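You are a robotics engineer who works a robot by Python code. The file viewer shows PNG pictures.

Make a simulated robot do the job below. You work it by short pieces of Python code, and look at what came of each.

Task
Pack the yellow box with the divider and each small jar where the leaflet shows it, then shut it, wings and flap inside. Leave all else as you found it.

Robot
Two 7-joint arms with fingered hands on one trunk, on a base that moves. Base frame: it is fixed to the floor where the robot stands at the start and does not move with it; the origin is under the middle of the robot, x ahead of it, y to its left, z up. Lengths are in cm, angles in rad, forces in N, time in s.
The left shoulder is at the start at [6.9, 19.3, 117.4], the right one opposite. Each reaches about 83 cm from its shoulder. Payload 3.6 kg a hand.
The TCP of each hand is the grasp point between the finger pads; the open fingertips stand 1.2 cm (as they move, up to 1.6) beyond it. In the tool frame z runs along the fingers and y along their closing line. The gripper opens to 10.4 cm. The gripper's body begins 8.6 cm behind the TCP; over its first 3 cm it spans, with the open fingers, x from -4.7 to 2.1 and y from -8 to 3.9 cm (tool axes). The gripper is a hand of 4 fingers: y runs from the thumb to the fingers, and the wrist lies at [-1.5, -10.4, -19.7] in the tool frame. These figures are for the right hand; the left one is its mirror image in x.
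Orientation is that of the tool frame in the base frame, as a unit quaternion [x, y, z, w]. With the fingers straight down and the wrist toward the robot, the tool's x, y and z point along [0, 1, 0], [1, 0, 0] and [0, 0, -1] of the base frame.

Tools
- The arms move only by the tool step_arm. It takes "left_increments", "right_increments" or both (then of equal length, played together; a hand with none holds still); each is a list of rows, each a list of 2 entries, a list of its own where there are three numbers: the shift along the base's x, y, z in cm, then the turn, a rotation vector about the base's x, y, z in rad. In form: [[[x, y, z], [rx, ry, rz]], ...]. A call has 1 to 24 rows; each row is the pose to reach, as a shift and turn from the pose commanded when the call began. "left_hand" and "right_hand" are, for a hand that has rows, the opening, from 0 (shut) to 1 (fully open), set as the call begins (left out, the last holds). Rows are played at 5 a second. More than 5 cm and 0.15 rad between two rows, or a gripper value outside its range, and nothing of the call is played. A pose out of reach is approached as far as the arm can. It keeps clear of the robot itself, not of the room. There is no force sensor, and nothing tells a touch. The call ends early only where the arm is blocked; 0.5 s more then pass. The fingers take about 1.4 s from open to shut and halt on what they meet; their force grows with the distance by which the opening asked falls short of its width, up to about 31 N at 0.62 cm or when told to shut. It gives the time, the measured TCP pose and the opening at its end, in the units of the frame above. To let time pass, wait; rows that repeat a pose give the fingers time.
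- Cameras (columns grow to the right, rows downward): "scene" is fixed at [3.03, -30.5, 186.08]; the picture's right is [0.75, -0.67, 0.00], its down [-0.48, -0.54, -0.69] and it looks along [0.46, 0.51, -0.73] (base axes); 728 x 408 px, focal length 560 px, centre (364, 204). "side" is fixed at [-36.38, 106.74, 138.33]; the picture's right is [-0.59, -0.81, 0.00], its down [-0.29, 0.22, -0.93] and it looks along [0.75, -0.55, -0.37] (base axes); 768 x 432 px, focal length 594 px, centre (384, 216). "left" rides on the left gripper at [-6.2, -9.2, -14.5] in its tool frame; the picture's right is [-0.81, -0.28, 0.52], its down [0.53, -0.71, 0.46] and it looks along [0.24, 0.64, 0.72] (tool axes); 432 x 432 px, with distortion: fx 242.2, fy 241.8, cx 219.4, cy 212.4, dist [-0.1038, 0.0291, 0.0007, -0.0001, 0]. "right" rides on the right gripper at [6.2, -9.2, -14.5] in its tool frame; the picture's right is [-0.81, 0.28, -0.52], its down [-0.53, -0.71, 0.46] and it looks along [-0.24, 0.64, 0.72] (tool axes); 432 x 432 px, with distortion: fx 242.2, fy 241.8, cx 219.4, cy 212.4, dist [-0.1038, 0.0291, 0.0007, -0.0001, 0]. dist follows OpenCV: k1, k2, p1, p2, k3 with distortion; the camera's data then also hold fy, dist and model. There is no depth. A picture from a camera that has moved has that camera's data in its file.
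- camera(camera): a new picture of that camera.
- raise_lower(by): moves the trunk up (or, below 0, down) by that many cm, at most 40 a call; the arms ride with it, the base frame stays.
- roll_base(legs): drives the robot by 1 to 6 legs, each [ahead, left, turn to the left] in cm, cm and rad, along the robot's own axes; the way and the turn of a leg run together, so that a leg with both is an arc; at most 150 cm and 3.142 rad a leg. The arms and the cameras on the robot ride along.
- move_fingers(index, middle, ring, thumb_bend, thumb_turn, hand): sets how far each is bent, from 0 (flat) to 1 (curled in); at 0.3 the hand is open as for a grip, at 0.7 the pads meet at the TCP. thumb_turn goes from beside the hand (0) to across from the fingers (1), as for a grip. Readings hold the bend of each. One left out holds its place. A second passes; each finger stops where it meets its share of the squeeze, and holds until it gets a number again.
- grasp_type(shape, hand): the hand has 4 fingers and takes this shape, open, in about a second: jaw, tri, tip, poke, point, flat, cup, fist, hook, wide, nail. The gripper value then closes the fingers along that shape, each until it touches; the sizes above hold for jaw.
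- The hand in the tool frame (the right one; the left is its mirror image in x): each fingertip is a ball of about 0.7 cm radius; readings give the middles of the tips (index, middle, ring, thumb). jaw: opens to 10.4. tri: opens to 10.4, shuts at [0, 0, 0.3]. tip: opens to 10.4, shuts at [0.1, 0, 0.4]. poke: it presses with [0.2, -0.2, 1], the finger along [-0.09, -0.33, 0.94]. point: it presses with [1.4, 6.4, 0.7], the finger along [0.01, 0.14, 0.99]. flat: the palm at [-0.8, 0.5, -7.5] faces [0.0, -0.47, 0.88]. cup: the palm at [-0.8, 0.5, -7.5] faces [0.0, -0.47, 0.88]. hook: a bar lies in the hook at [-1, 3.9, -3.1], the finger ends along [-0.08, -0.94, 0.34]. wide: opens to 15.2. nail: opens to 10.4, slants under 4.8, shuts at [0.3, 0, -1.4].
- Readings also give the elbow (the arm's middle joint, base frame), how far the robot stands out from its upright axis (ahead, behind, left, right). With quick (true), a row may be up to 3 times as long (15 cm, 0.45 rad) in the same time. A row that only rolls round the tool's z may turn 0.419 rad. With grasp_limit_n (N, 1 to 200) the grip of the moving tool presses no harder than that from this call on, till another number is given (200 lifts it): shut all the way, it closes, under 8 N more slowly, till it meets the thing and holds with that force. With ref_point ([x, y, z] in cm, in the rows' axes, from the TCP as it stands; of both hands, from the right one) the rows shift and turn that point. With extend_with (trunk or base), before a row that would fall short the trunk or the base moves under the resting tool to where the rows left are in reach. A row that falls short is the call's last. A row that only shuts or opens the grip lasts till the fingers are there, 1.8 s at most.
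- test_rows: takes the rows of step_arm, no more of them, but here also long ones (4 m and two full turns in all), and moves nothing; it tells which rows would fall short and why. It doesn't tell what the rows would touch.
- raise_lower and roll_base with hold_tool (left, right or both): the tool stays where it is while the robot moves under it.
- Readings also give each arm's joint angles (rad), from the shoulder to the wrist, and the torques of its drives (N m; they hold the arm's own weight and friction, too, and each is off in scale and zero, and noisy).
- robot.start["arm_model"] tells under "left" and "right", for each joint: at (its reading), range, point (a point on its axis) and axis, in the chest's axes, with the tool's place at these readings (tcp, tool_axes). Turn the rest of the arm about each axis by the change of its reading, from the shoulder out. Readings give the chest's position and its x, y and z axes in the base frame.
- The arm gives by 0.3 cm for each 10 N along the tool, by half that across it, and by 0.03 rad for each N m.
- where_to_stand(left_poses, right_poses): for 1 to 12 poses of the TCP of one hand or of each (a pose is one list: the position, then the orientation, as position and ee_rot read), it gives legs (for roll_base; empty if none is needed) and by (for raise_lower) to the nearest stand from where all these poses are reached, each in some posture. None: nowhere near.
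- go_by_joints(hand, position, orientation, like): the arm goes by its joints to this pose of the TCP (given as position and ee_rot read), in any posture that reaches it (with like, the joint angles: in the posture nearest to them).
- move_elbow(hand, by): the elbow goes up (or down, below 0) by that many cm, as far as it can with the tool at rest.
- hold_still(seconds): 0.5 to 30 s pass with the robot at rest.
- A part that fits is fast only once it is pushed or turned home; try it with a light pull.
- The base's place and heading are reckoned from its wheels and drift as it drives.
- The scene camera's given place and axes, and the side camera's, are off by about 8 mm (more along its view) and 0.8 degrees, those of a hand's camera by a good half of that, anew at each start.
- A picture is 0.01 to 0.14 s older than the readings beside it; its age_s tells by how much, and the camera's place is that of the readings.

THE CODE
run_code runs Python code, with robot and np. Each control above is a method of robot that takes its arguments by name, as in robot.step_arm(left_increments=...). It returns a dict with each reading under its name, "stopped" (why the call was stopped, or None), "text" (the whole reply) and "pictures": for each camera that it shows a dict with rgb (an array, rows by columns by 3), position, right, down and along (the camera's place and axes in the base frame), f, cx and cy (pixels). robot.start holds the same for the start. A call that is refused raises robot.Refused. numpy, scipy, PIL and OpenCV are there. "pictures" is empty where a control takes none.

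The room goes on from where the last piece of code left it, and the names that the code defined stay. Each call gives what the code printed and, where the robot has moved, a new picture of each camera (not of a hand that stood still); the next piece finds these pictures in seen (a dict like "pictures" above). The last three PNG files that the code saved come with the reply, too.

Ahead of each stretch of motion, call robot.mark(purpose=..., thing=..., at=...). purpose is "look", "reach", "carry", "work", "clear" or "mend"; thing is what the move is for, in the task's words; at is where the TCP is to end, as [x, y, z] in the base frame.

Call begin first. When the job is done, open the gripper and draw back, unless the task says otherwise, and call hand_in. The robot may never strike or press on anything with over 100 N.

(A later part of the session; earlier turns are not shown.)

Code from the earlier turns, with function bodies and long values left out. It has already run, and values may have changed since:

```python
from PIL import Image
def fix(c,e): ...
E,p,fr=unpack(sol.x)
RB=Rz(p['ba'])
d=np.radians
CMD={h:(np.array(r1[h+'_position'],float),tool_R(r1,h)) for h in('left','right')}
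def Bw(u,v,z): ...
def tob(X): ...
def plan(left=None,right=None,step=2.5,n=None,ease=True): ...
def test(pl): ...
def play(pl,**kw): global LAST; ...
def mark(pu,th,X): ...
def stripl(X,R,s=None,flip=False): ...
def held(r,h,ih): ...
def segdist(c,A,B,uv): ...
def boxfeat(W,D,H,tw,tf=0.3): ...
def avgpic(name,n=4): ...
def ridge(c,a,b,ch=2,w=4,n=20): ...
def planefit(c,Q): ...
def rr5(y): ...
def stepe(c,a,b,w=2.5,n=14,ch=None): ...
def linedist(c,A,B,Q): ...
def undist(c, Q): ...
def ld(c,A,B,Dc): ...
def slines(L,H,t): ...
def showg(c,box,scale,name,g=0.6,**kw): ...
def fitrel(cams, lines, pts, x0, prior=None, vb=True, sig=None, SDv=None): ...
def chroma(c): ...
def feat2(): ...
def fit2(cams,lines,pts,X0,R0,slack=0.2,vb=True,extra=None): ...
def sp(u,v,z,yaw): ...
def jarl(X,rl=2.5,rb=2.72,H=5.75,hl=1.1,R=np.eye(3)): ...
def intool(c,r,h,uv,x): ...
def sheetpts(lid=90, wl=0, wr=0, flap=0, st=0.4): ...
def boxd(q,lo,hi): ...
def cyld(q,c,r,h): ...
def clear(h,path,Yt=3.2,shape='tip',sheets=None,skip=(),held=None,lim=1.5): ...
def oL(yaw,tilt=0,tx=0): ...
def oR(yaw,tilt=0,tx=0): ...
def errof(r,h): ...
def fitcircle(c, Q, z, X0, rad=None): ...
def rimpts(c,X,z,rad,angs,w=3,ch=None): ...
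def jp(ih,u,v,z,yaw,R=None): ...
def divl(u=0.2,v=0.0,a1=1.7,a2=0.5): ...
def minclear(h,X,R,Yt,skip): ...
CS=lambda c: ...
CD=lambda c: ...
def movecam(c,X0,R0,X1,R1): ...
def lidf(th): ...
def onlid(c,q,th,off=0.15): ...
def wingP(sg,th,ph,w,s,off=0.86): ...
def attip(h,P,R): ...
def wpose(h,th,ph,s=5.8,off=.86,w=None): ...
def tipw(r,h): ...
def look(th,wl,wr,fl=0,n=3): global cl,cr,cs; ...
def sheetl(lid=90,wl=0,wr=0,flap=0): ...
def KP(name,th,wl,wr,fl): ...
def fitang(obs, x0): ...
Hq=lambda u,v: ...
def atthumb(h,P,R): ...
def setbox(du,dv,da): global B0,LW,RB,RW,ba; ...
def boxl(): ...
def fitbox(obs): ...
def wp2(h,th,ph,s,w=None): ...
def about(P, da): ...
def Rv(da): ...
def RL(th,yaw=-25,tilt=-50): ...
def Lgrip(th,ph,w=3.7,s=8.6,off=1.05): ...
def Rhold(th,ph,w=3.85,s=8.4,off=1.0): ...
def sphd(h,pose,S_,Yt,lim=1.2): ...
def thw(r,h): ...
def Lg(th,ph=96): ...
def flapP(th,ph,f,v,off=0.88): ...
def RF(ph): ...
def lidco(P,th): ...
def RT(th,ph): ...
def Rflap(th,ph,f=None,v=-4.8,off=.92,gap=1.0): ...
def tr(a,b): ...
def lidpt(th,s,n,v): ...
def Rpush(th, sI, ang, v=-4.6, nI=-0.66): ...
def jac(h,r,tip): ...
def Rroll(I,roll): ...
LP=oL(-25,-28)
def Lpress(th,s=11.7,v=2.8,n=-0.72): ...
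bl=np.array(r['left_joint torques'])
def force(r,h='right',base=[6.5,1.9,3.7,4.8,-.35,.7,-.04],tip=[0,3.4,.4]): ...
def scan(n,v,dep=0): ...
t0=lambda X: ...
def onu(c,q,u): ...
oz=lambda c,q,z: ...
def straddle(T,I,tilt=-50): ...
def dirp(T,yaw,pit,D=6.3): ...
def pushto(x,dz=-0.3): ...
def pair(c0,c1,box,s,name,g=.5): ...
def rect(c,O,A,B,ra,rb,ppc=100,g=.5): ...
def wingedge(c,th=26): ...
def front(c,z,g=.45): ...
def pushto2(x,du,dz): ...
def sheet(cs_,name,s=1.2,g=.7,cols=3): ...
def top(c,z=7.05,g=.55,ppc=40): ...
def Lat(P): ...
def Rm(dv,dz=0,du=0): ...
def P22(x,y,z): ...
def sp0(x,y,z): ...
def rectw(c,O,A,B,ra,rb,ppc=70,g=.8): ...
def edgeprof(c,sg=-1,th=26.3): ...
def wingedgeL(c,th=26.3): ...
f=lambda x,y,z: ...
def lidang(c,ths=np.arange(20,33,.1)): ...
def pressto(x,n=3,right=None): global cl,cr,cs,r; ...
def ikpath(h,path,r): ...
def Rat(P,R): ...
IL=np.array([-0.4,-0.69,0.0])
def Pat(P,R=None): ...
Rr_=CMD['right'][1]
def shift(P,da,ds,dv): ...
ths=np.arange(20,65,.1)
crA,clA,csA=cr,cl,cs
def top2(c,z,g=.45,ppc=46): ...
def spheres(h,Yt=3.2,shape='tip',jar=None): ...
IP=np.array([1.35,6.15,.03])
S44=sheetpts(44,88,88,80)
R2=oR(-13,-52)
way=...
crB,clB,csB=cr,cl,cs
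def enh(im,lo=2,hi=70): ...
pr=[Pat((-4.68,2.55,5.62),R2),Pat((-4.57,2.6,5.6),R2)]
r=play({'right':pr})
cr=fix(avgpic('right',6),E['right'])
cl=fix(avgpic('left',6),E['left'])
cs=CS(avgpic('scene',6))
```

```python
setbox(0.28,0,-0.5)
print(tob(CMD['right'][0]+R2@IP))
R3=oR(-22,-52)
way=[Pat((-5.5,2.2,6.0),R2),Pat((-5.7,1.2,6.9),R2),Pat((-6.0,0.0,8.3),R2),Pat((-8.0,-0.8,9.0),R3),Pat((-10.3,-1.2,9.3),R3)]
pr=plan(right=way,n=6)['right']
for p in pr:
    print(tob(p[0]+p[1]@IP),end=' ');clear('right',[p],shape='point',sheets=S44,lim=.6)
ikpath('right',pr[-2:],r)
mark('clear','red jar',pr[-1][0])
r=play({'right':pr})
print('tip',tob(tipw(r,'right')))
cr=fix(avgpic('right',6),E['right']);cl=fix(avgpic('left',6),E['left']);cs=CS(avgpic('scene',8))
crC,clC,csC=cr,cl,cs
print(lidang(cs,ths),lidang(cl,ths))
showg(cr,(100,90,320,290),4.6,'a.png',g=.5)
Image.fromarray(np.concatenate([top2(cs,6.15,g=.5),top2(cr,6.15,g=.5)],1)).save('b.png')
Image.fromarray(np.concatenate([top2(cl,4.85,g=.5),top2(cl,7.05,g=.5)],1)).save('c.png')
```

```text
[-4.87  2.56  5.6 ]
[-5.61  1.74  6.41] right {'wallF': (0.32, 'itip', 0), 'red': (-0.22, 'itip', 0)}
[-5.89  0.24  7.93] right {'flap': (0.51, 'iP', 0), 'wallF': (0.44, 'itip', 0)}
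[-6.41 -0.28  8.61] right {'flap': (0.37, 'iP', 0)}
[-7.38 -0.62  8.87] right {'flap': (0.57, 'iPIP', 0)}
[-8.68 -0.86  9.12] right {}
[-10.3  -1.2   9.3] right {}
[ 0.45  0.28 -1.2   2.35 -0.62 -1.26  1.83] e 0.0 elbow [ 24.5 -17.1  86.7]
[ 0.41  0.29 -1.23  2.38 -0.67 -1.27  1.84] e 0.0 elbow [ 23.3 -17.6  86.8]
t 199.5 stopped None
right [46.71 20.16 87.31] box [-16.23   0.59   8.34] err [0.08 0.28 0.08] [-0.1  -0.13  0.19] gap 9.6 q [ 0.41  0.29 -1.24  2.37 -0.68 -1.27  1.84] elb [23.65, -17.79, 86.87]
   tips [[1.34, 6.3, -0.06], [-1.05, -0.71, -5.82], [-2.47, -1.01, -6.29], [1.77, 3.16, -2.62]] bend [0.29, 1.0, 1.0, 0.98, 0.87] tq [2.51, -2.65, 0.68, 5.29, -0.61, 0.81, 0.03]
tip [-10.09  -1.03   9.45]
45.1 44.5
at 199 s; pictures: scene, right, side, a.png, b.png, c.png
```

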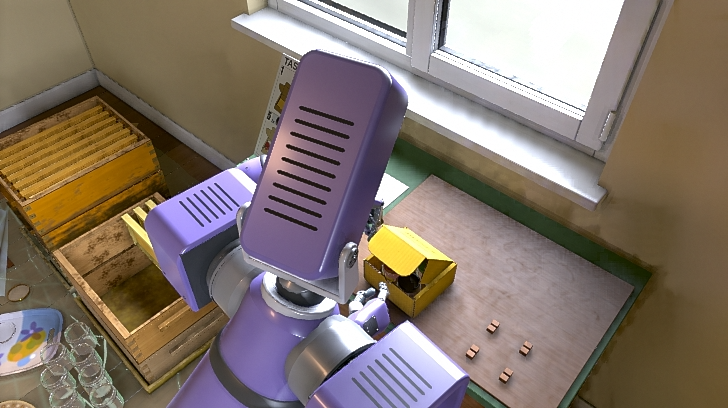

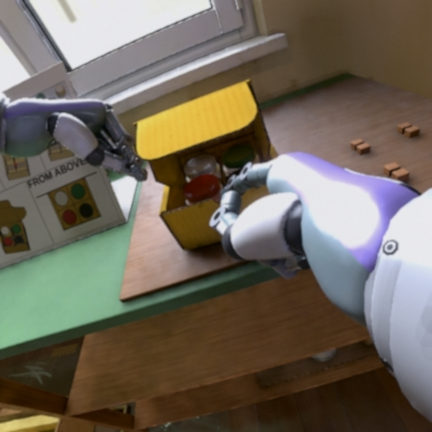

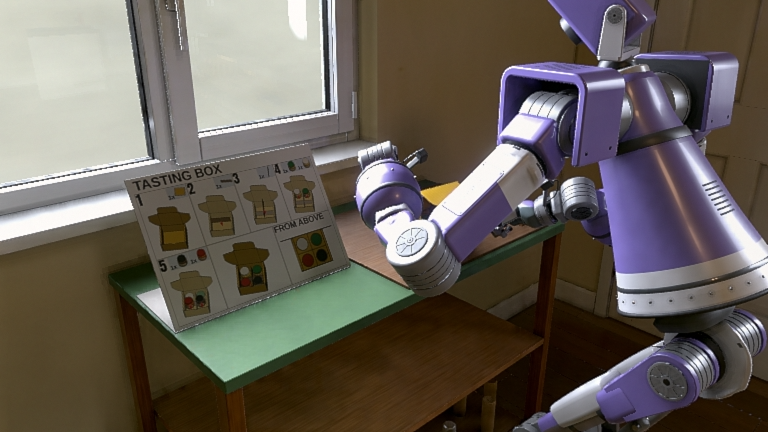

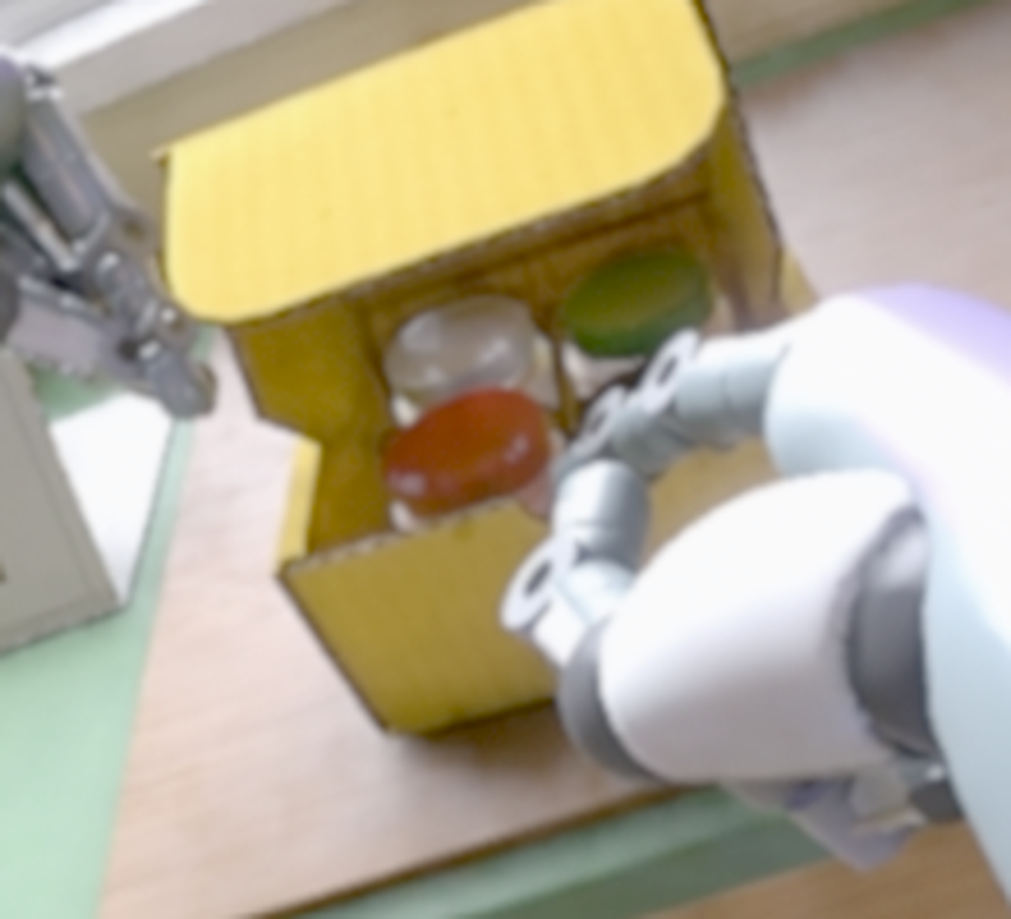

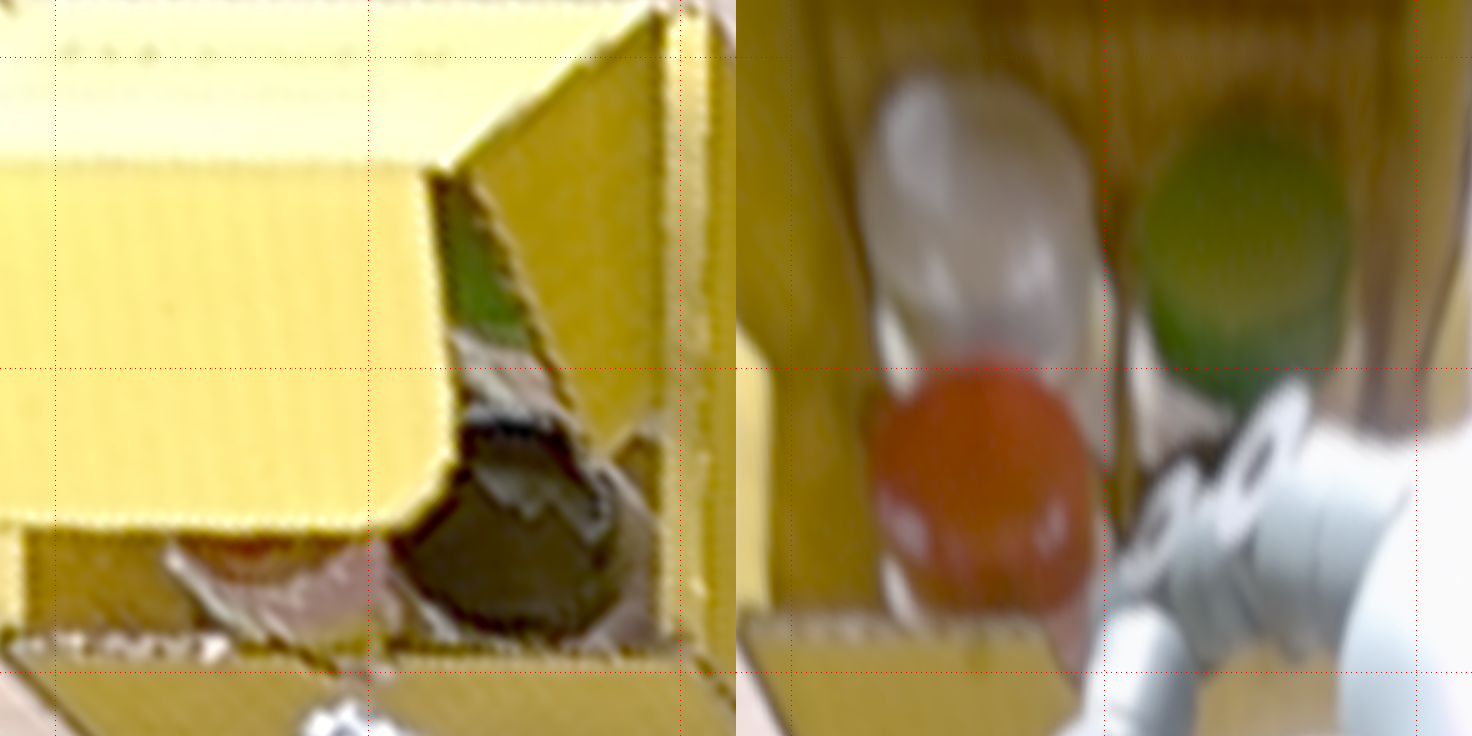

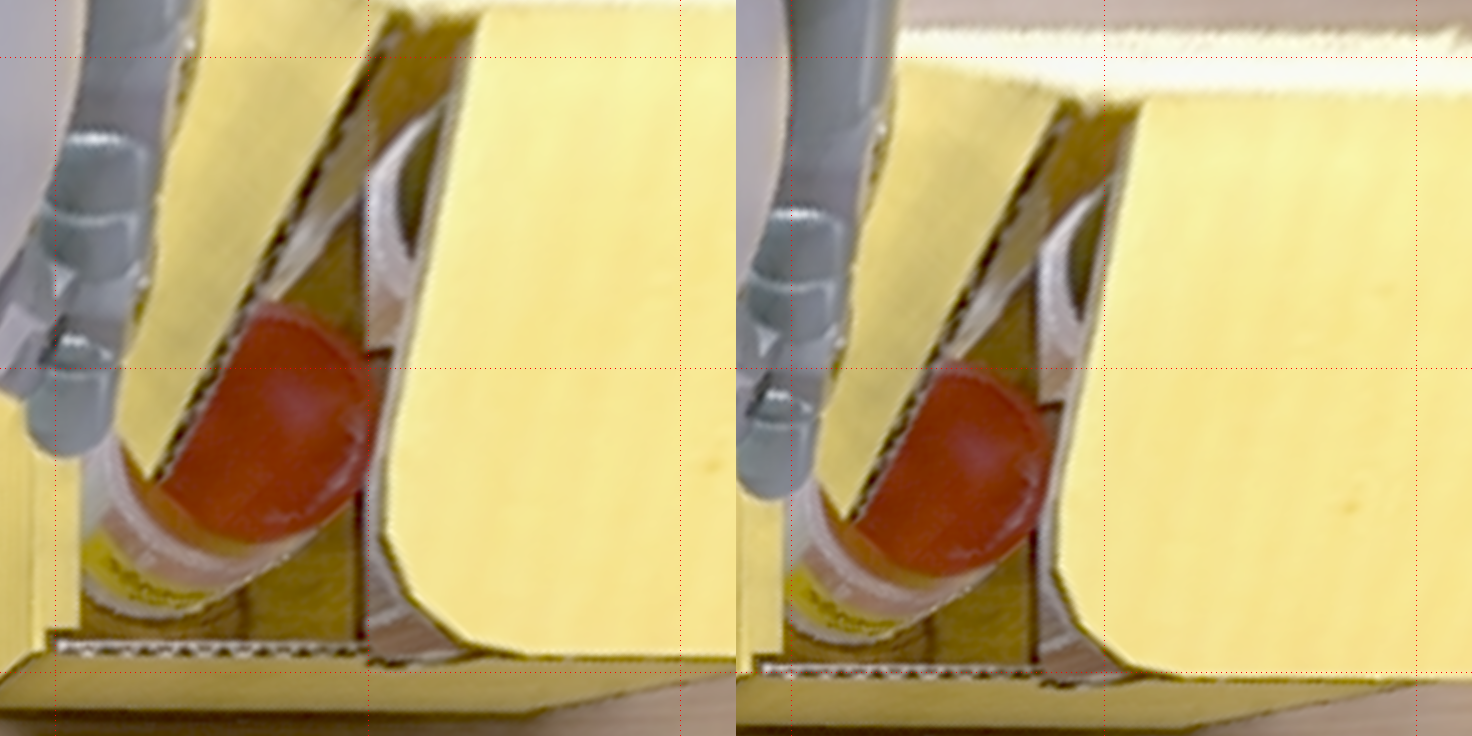

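```python
setbox(0.15,0,0)
cs=CS(avgpic('scene',24));cl=fix(avgpic('left',12),E['left']);cr=fix(avgpic('right',16),E['right'])
csC,clC,crC=cs,cl,cr
def reg(c,z,vr,ur,ppc,g=.5):
    return rect(c,[0,0,z],[0,1,0],[1,0,0],vr,ur,ppc=ppc,g=g)
a=reg(cs,4.85,(1,-8),(4,-6),90);
for ang in(10,15):
    p0=np.array([(1-0)*90,(4-0.3)*90]);p1=p0+6.5*90*np.array([np.cos(d(ang)),np.sin(d(ang))])
    for t in np.linspace(0,1,30): 
        p=(p0+(p1-p0)*t).astype(int);a[p[1],p[0]]=(255,0,0)
b=reg(cl,4.85,(4,-3),(4,-6),90)
Image.fromarray(np.concatenate([a,b],1)).save('a.png')
showg(cs,(385,255,440,305),18,'b.png',g=.5)
showg(cr,(165,135,275,215),10,'c.png',g=.45)
```

```text
at 199 s; pictures: a.png, b.png, c.png
```

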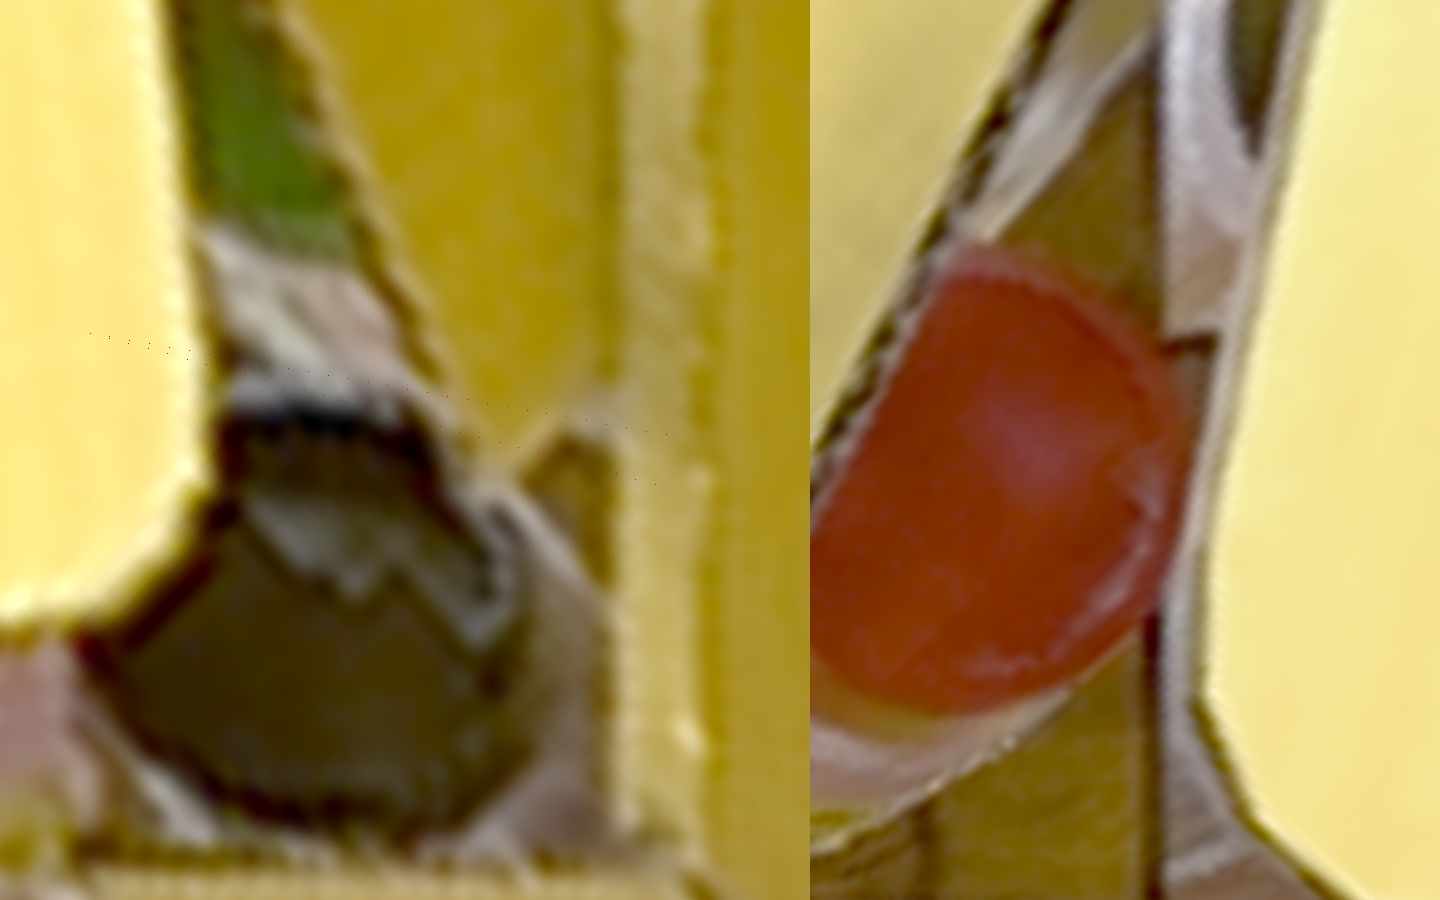

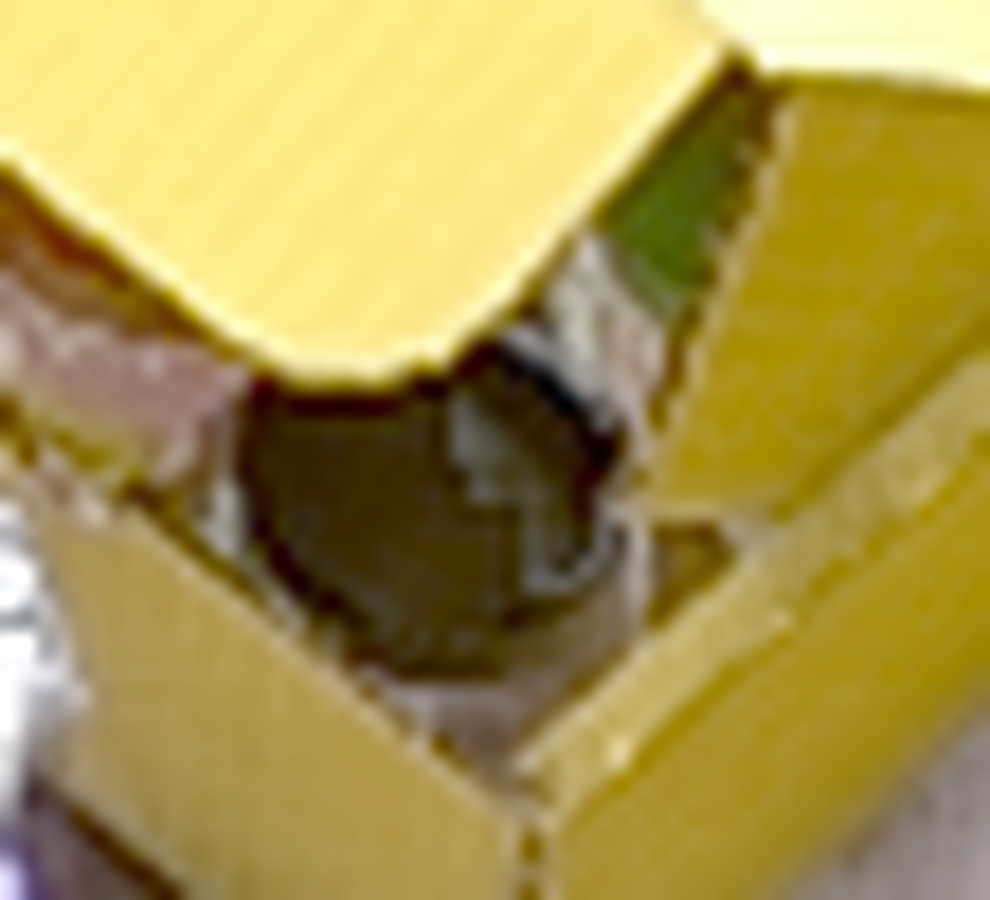

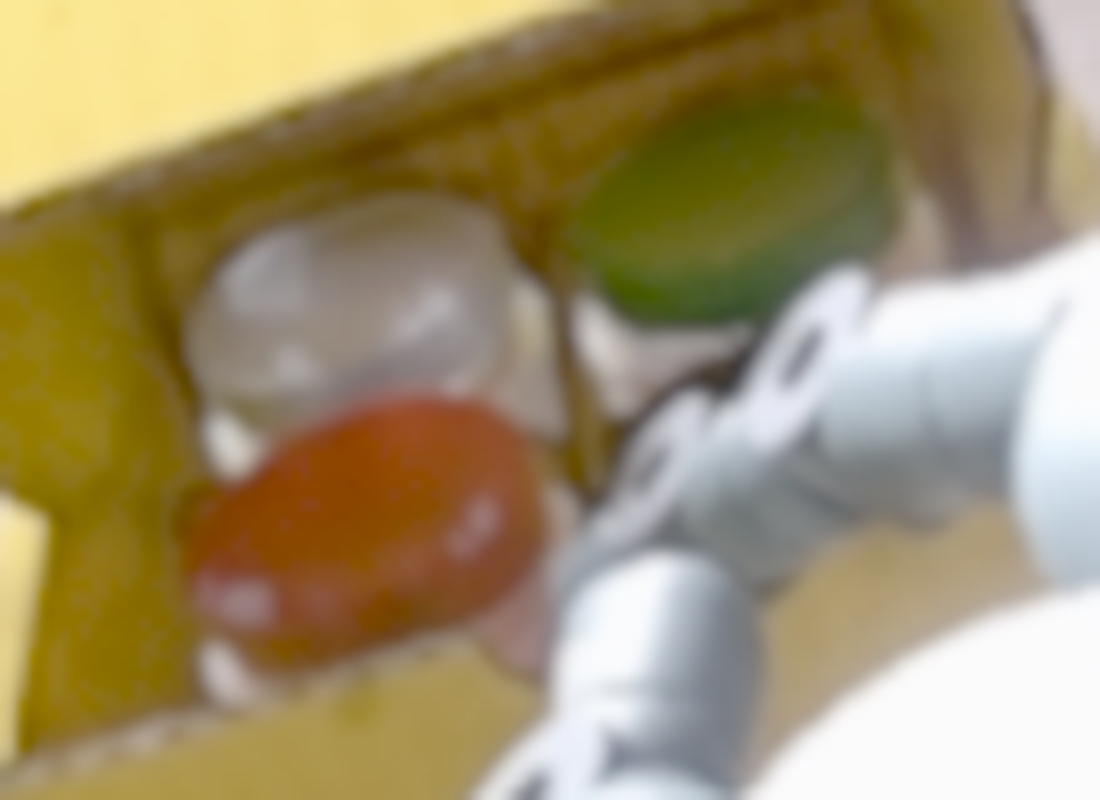

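```python
S45=sheetpts(45,88,88,80)
A=Lpress(45,11.5,2.0,-1.7)
way=[Lat((-2.6,8.6,15.0)),Lat((-0.9,6.6,17.6)),A]
plf=plan(left=way,n=5)['left']
clear('left',plf,Yt=0.3,sheets=S45)
for th in(43,38.5,34,31,29.5,29,29):
    p=Lpress(th,11.6,2.0,-0.72);plf.append(p)
    print(th,lidco(tob(p[0]+LP@IL),th),lidco(tob(p[0]+LP@[.63,.48,-.16]),th))
PF=flapP(26,110,3.6,-1.0)+[-0.25,0,0];print(PF)
H=CMD['right']
pr=[H]*7+[Pat((-9.6,-1.15,9.4),R3),Pat((-8.6,-1.1,9.5),R3),Pat((-7.5,-1.05,9.55),R3),Pat(PF+[-.2,0,0],R3),Pat(PF,R3)]
print(len(plf),len(pr))
clear('right',pr[-1:],shape='point',sheets=sheetpts(29,88,88,108));clear('right',pr[-1:],shape='point',sheets=sheetpts(23,88,88,104))
pl={'left':plf,'right':pr};test(pl)
```

```text
left {'lid': (0.77, 'itip', 1), 'flap': (1.17, 'ttip', 2), 'wingL': (0.77, 'itip', 1)}
43 [12.05 -1.    1.35] [10.75 -1.74  1.79]
38.5 [12.03 -1.03  1.35] [10.67 -1.67  1.79]
34 [12.   -1.06  1.35] [10.6  -1.6   1.79]
31 [11.98 -1.08  1.35] [10.55 -1.54  1.79]
29.5 [11.98 -1.09  1.35] [10.53 -1.52  1.79]
29 [11.97 -1.1   1.35] [10.52 -1.51  1.79]
29 [11.97 -1.1   1.35] [10.52 -1.51  1.79]
[-6.65 -1.    9.54]
12 12
right {'flap': (0.03, 'iDIP', 0)}
right {'lid': (1.31, 'imid', 0), 'flap': (-0.23, 'iDIP', 0)}
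every row is in reach
left fingertips at the last pose, as now bent (base frame): [[59.8, 21.7, 93.0], [61.8, 25.2, 97.5], [62.1, 26.9, 97.5], [61.3, 22.2, 92.7]]
right fingertips at the last pose, as now bent (base frame): [[56.6, 19.1, 88.6], [48.0, 15.7, 90.2], [47.3, 14.6, 89.4], [53.0, 18.4, 90.5]]
at 199 s; pictures: scene, side
```

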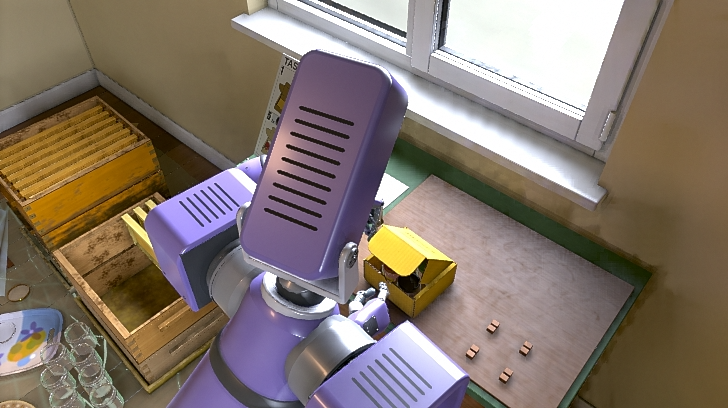

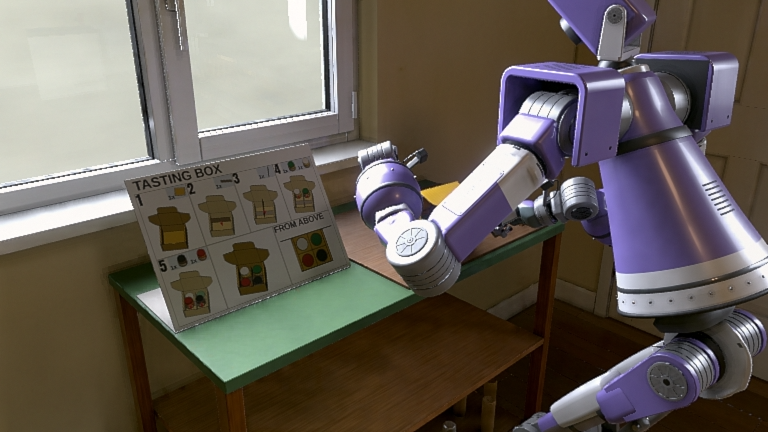

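```python
TLb=np.array([.63,.48,-.16])
def Lp2(th,s=11.9,extra=0.0,v=1.3):
    X,R=Lat(lidpt(th,s,-0.84,v))
    nn=max(lidco(tob(X+R@IL),th)[1],lidco(tob(X+R@TLb),th)[1])
    e1,n=lidf(th)
    return (X+RB@(n*(-0.84-nn+extra)-np.array([0,0.12,0.18])),R)
plf=plan(left=[Lat((-2.6,8.6,15.0)),Lat((-0.9,6.6,17.6)),Lp2(45,extra=-1.0)],n=5)['left']
clear('left',plf,Yt=0.3,sheets=S45)
plf+=[Lp2(th) for th in(43,38.5,34,31,29.5,29,29)]
pl={'left':plf,'right':pr}
mark('work','lid and flap of the yellow box',plf[-1][0])
r=play(pl)
print('tip',tob(tipw(r,'right')),'ltip',tob(tipw(r,'left')));force(r,'left',bl,[0,0,.4])
cr=fix(avgpic('right',3),E['right']);cl=fix(avgpic('left',3),E['left']);cs=CS(avgpic('scene',3))
ths=np.arange(5,45,.1);print(lidang(cs,ths),lidang(cl,ths))
showg(cr,(70,90,330,330),4,'a.png',g=.55);showg(cl,(130,150,400,400),3.8,'b.png',g=.6);Image.fromarray(np.concatenate([top(cl),top(cs)],1)).save('c.png')
```

```text
left {'lid': (0.6, 'ttip', 4), 'flap': (1.17, 'ttip', 2), 'wingL': (0.73, 'itip', 1)}
t 202.4 stopped None
left [61.2  21.69 93.35] box [-1.83  1.36 14.38] err [0.49 0.16 1.09] [-0.46 -1.06  0.37] gap 0.0 q [ 0.75  0.87 -0.23  2.22  1.2  -1.24  0.53] elb [33.1, 50.65, 98.4]
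   tips [[-0.27, -0.41, 0.15], [0.88, -0.2, -5.37], [2.53, -0.62, -5.91], [0.58, 0.29, 0.03]] bend [0.72, 0.97, 0.98, 0.7, 1.0] tq [0.22, 5.51, -2.09, 1.99, 0.86, -2.15, -0.41]
right [49.91 20.22 86.7 ] box [-13.18   0.48   7.73] err [-0.51 -0.05 -0.76] [ 0.37  1.4  -0.69] gap 9.6 q [ 0.48  0.26 -1.17  2.32 -0.56 -1.27  1.83] elb [25.85, -16.46, 86.51]
   tips [[0.57, 5.39, 0.26], [-1.05, -0.71, -5.82], [-2.47, -1.01, -6.29], [1.77, 3.16, -2.62]] bend [0.35, 1.0, 1.0, 0.98, 0.87] tq [10.85, -8.13, 5.57, 10.72, -3.53, 3.67, -0.14]
tip [-7.99 -1.08  7.88] ltip [-2.33  1.24 14.36]
left force by hand [ -7.9  -0.6 -12.9]
35.4 35.9
at 203 s; pictures: scene, right, left, side, a.png, b.png, c.png
```

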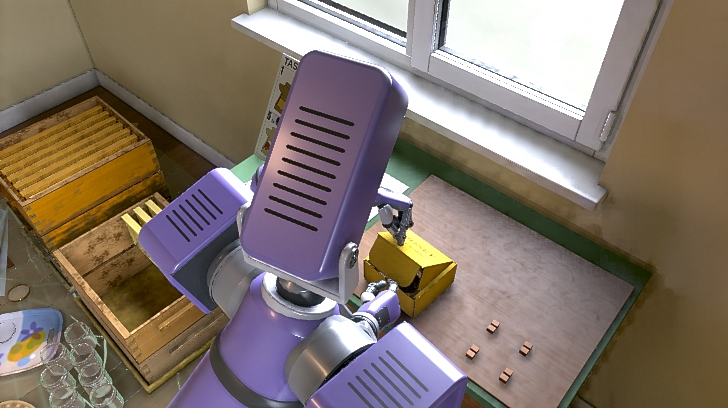

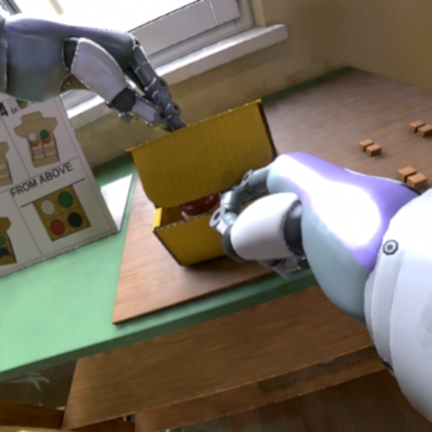

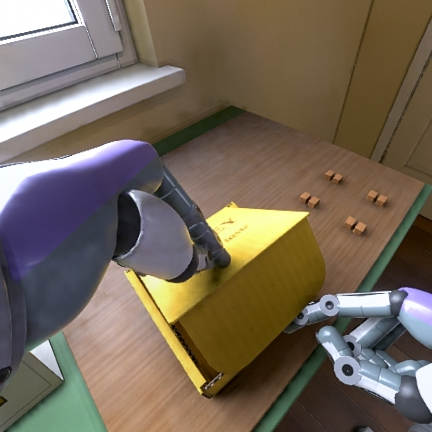

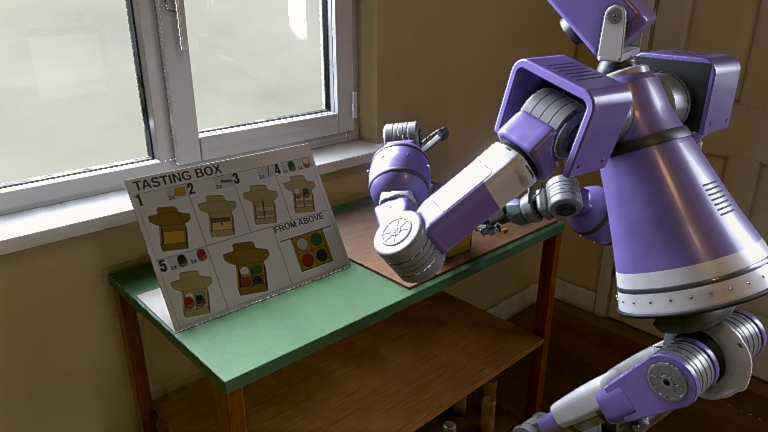

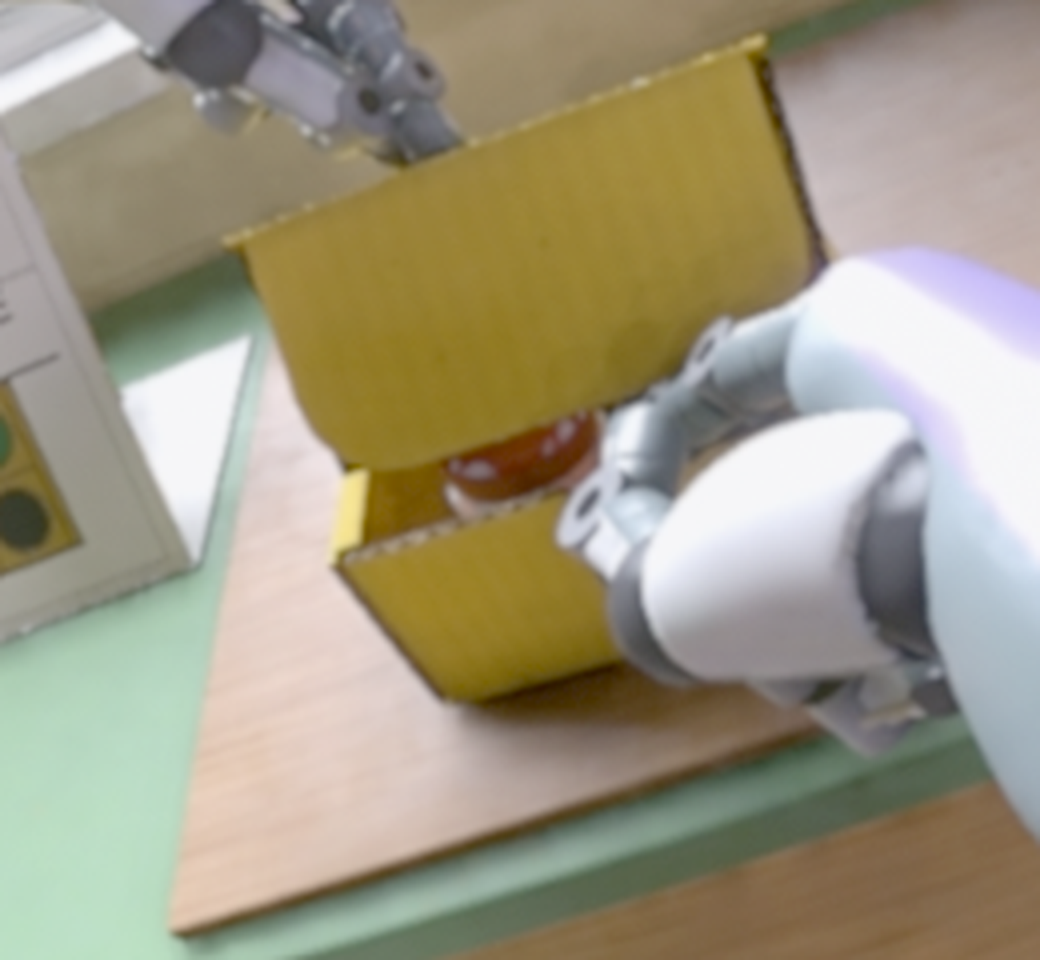

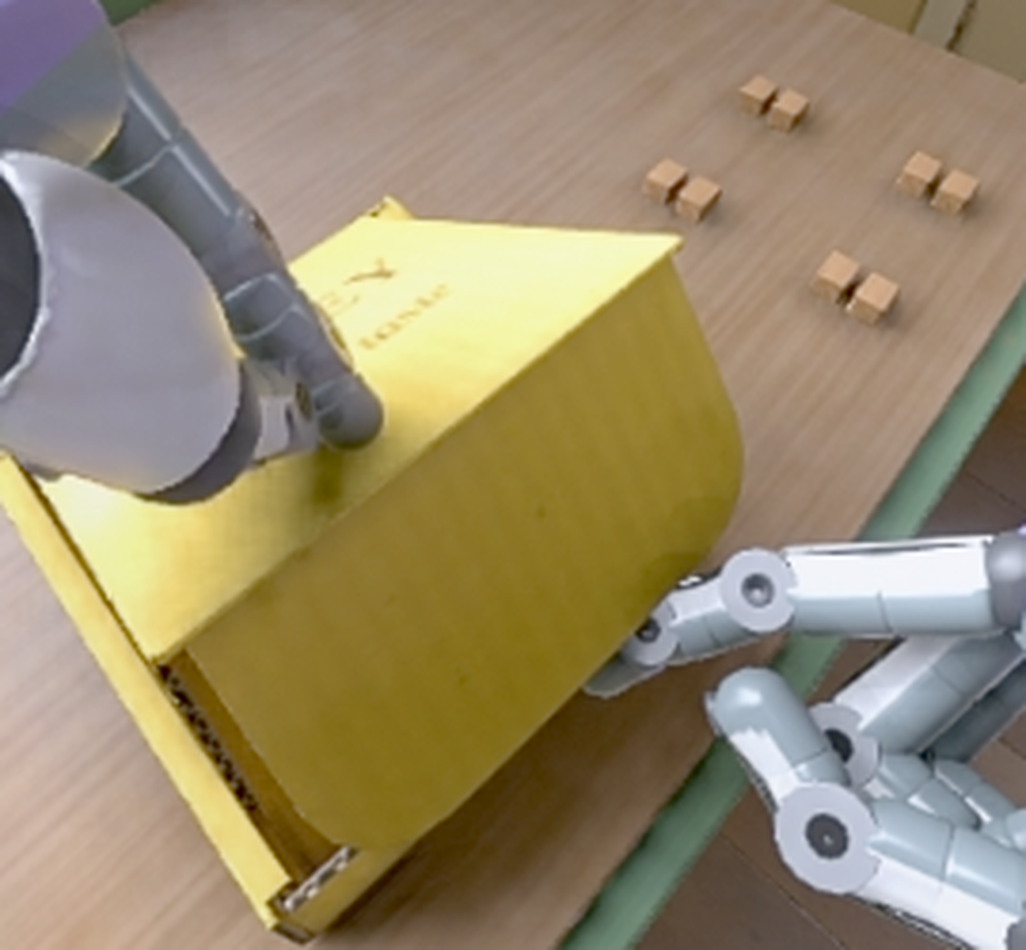

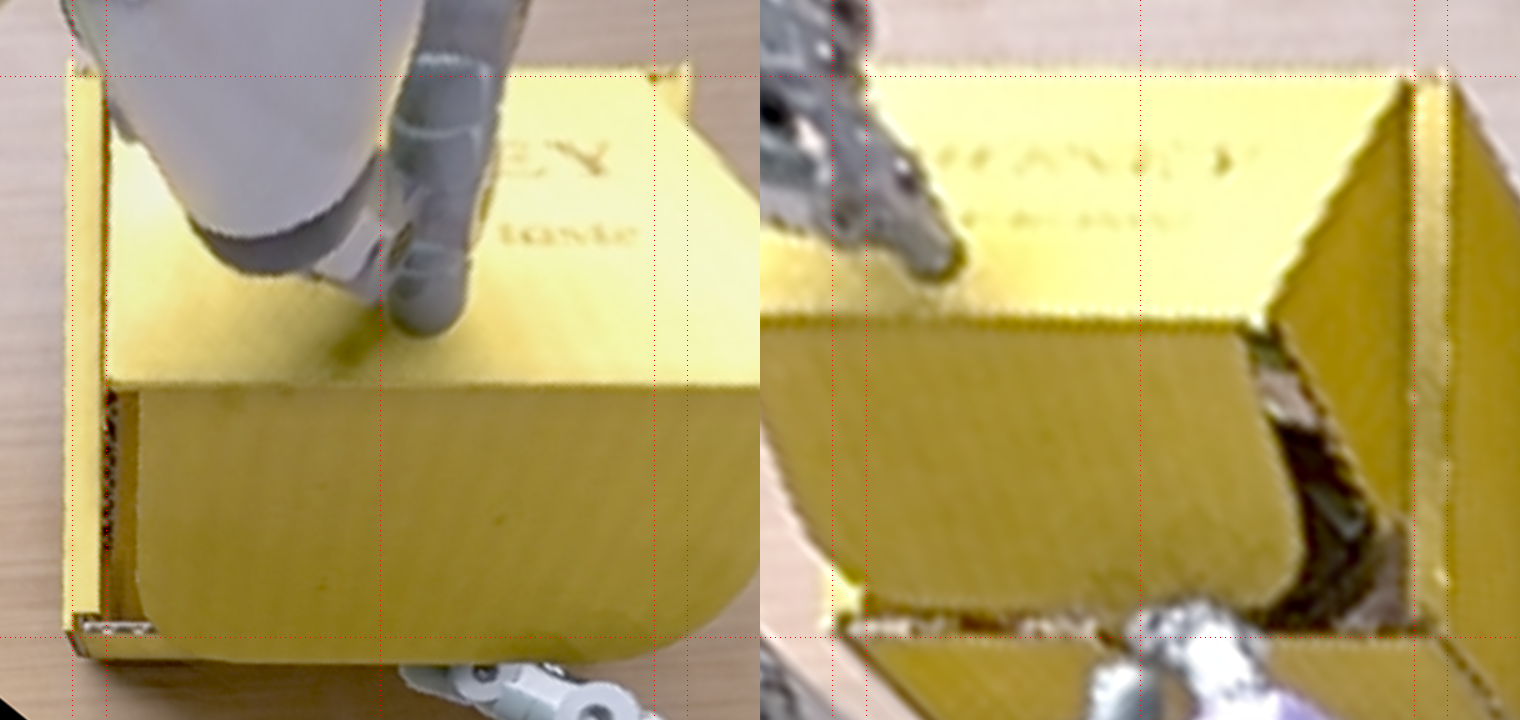

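```python
pr=[Pat((-7.9,-1.1,8.5),R3),Pat((-9.0,-1.1,8.0),R3),Pat((-10.4,-1.1,8.2),R3),Pat((-10.9,-1.1,8.9),R3),Pat((-10.9,-1.1,9.4),R3),Pat((-10.8,-1.1,9.5),R3),Pat((-10.6,-1.1,9.5),R3)]
plf=[Lp2(th) for th in(34.5,36,36,34,31,29.5,29)]
pl={'left':plf,'right':pr}
mark('mend','lid and flap of the yellow box',plf[-1][0])
r=play(pl)
print('tip',tob(tipw(r,'right')),'ltip',tob(tipw(r,'left')));force(r,'left',bl,[0,0,.4])
cr=fix(avgpic('right',3),E['right']);cl=fix(avgpic('left',3),E['left']);cs=CS(avgpic('scene',3))
print(lidang(cs,ths),lidang(cl,ths))
showg(cr,(70,90,330,330),4,'a.png',g=.55);showg(cl,(130,150,400,400),3.8,'b.png',g=.6,lines=sheetl(29,88,88,80));Image.fromarray(np.concatenate([top(cl),top(cs)],1)).save('c.png')
```

```text
t 204.5 stopped None
left [60.63 21.59 92.49] box [-2.4   1.29 13.52] err [-0.08  0.06  0.23] [-0.06 -0.14 -0.05] gap 0.0 q [ 0.74  0.87 -0.24  2.22  1.19 -1.24  0.53] elb [32.68, 50.62, 98.21]
   tips [[-0.44, -0.57, 0.12], [0.88, -0.2, -5.37], [2.51, -0.56, -6.16], [0.58, 0.29, 0.03]] bend [0.73, 0.96, 0.99, 0.7, 1.0] tq [6.31, 4.76, 4.39, 2.55, 0.2, 0.71, 0.02]
right [46.42 20.08 87.36] box [-16.67   0.53   8.39] err [-0.06  0.11 -0.07] [-0.1  -0.13  0.19] gap 9.6 q [ 0.41  0.28 -1.25  2.38 -0.68 -1.28  1.83] elb [23.57, -17.41, 86.83]
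   tips [[1.4, 6.2, -0.01], [-1.05, -0.71, -5.82], [-2.47, -1.01, -6.29], [1.77, 3.16, -2.62]] bend [0.29, 1.0, 1.0, 0.98, 0.87] tq [1.6, -2.5, 0.56, 5.46, -0.74, 0.66, -0.01]
tip [-10.6   -0.98   9.51] ltip [-3.1   1.11 13.62]
left force by hand [ 0.3 -0.3  0.2]
29.1 29.2
at 208 s; pictures: scene, right, left, side, a.png, b.png, c.png
```

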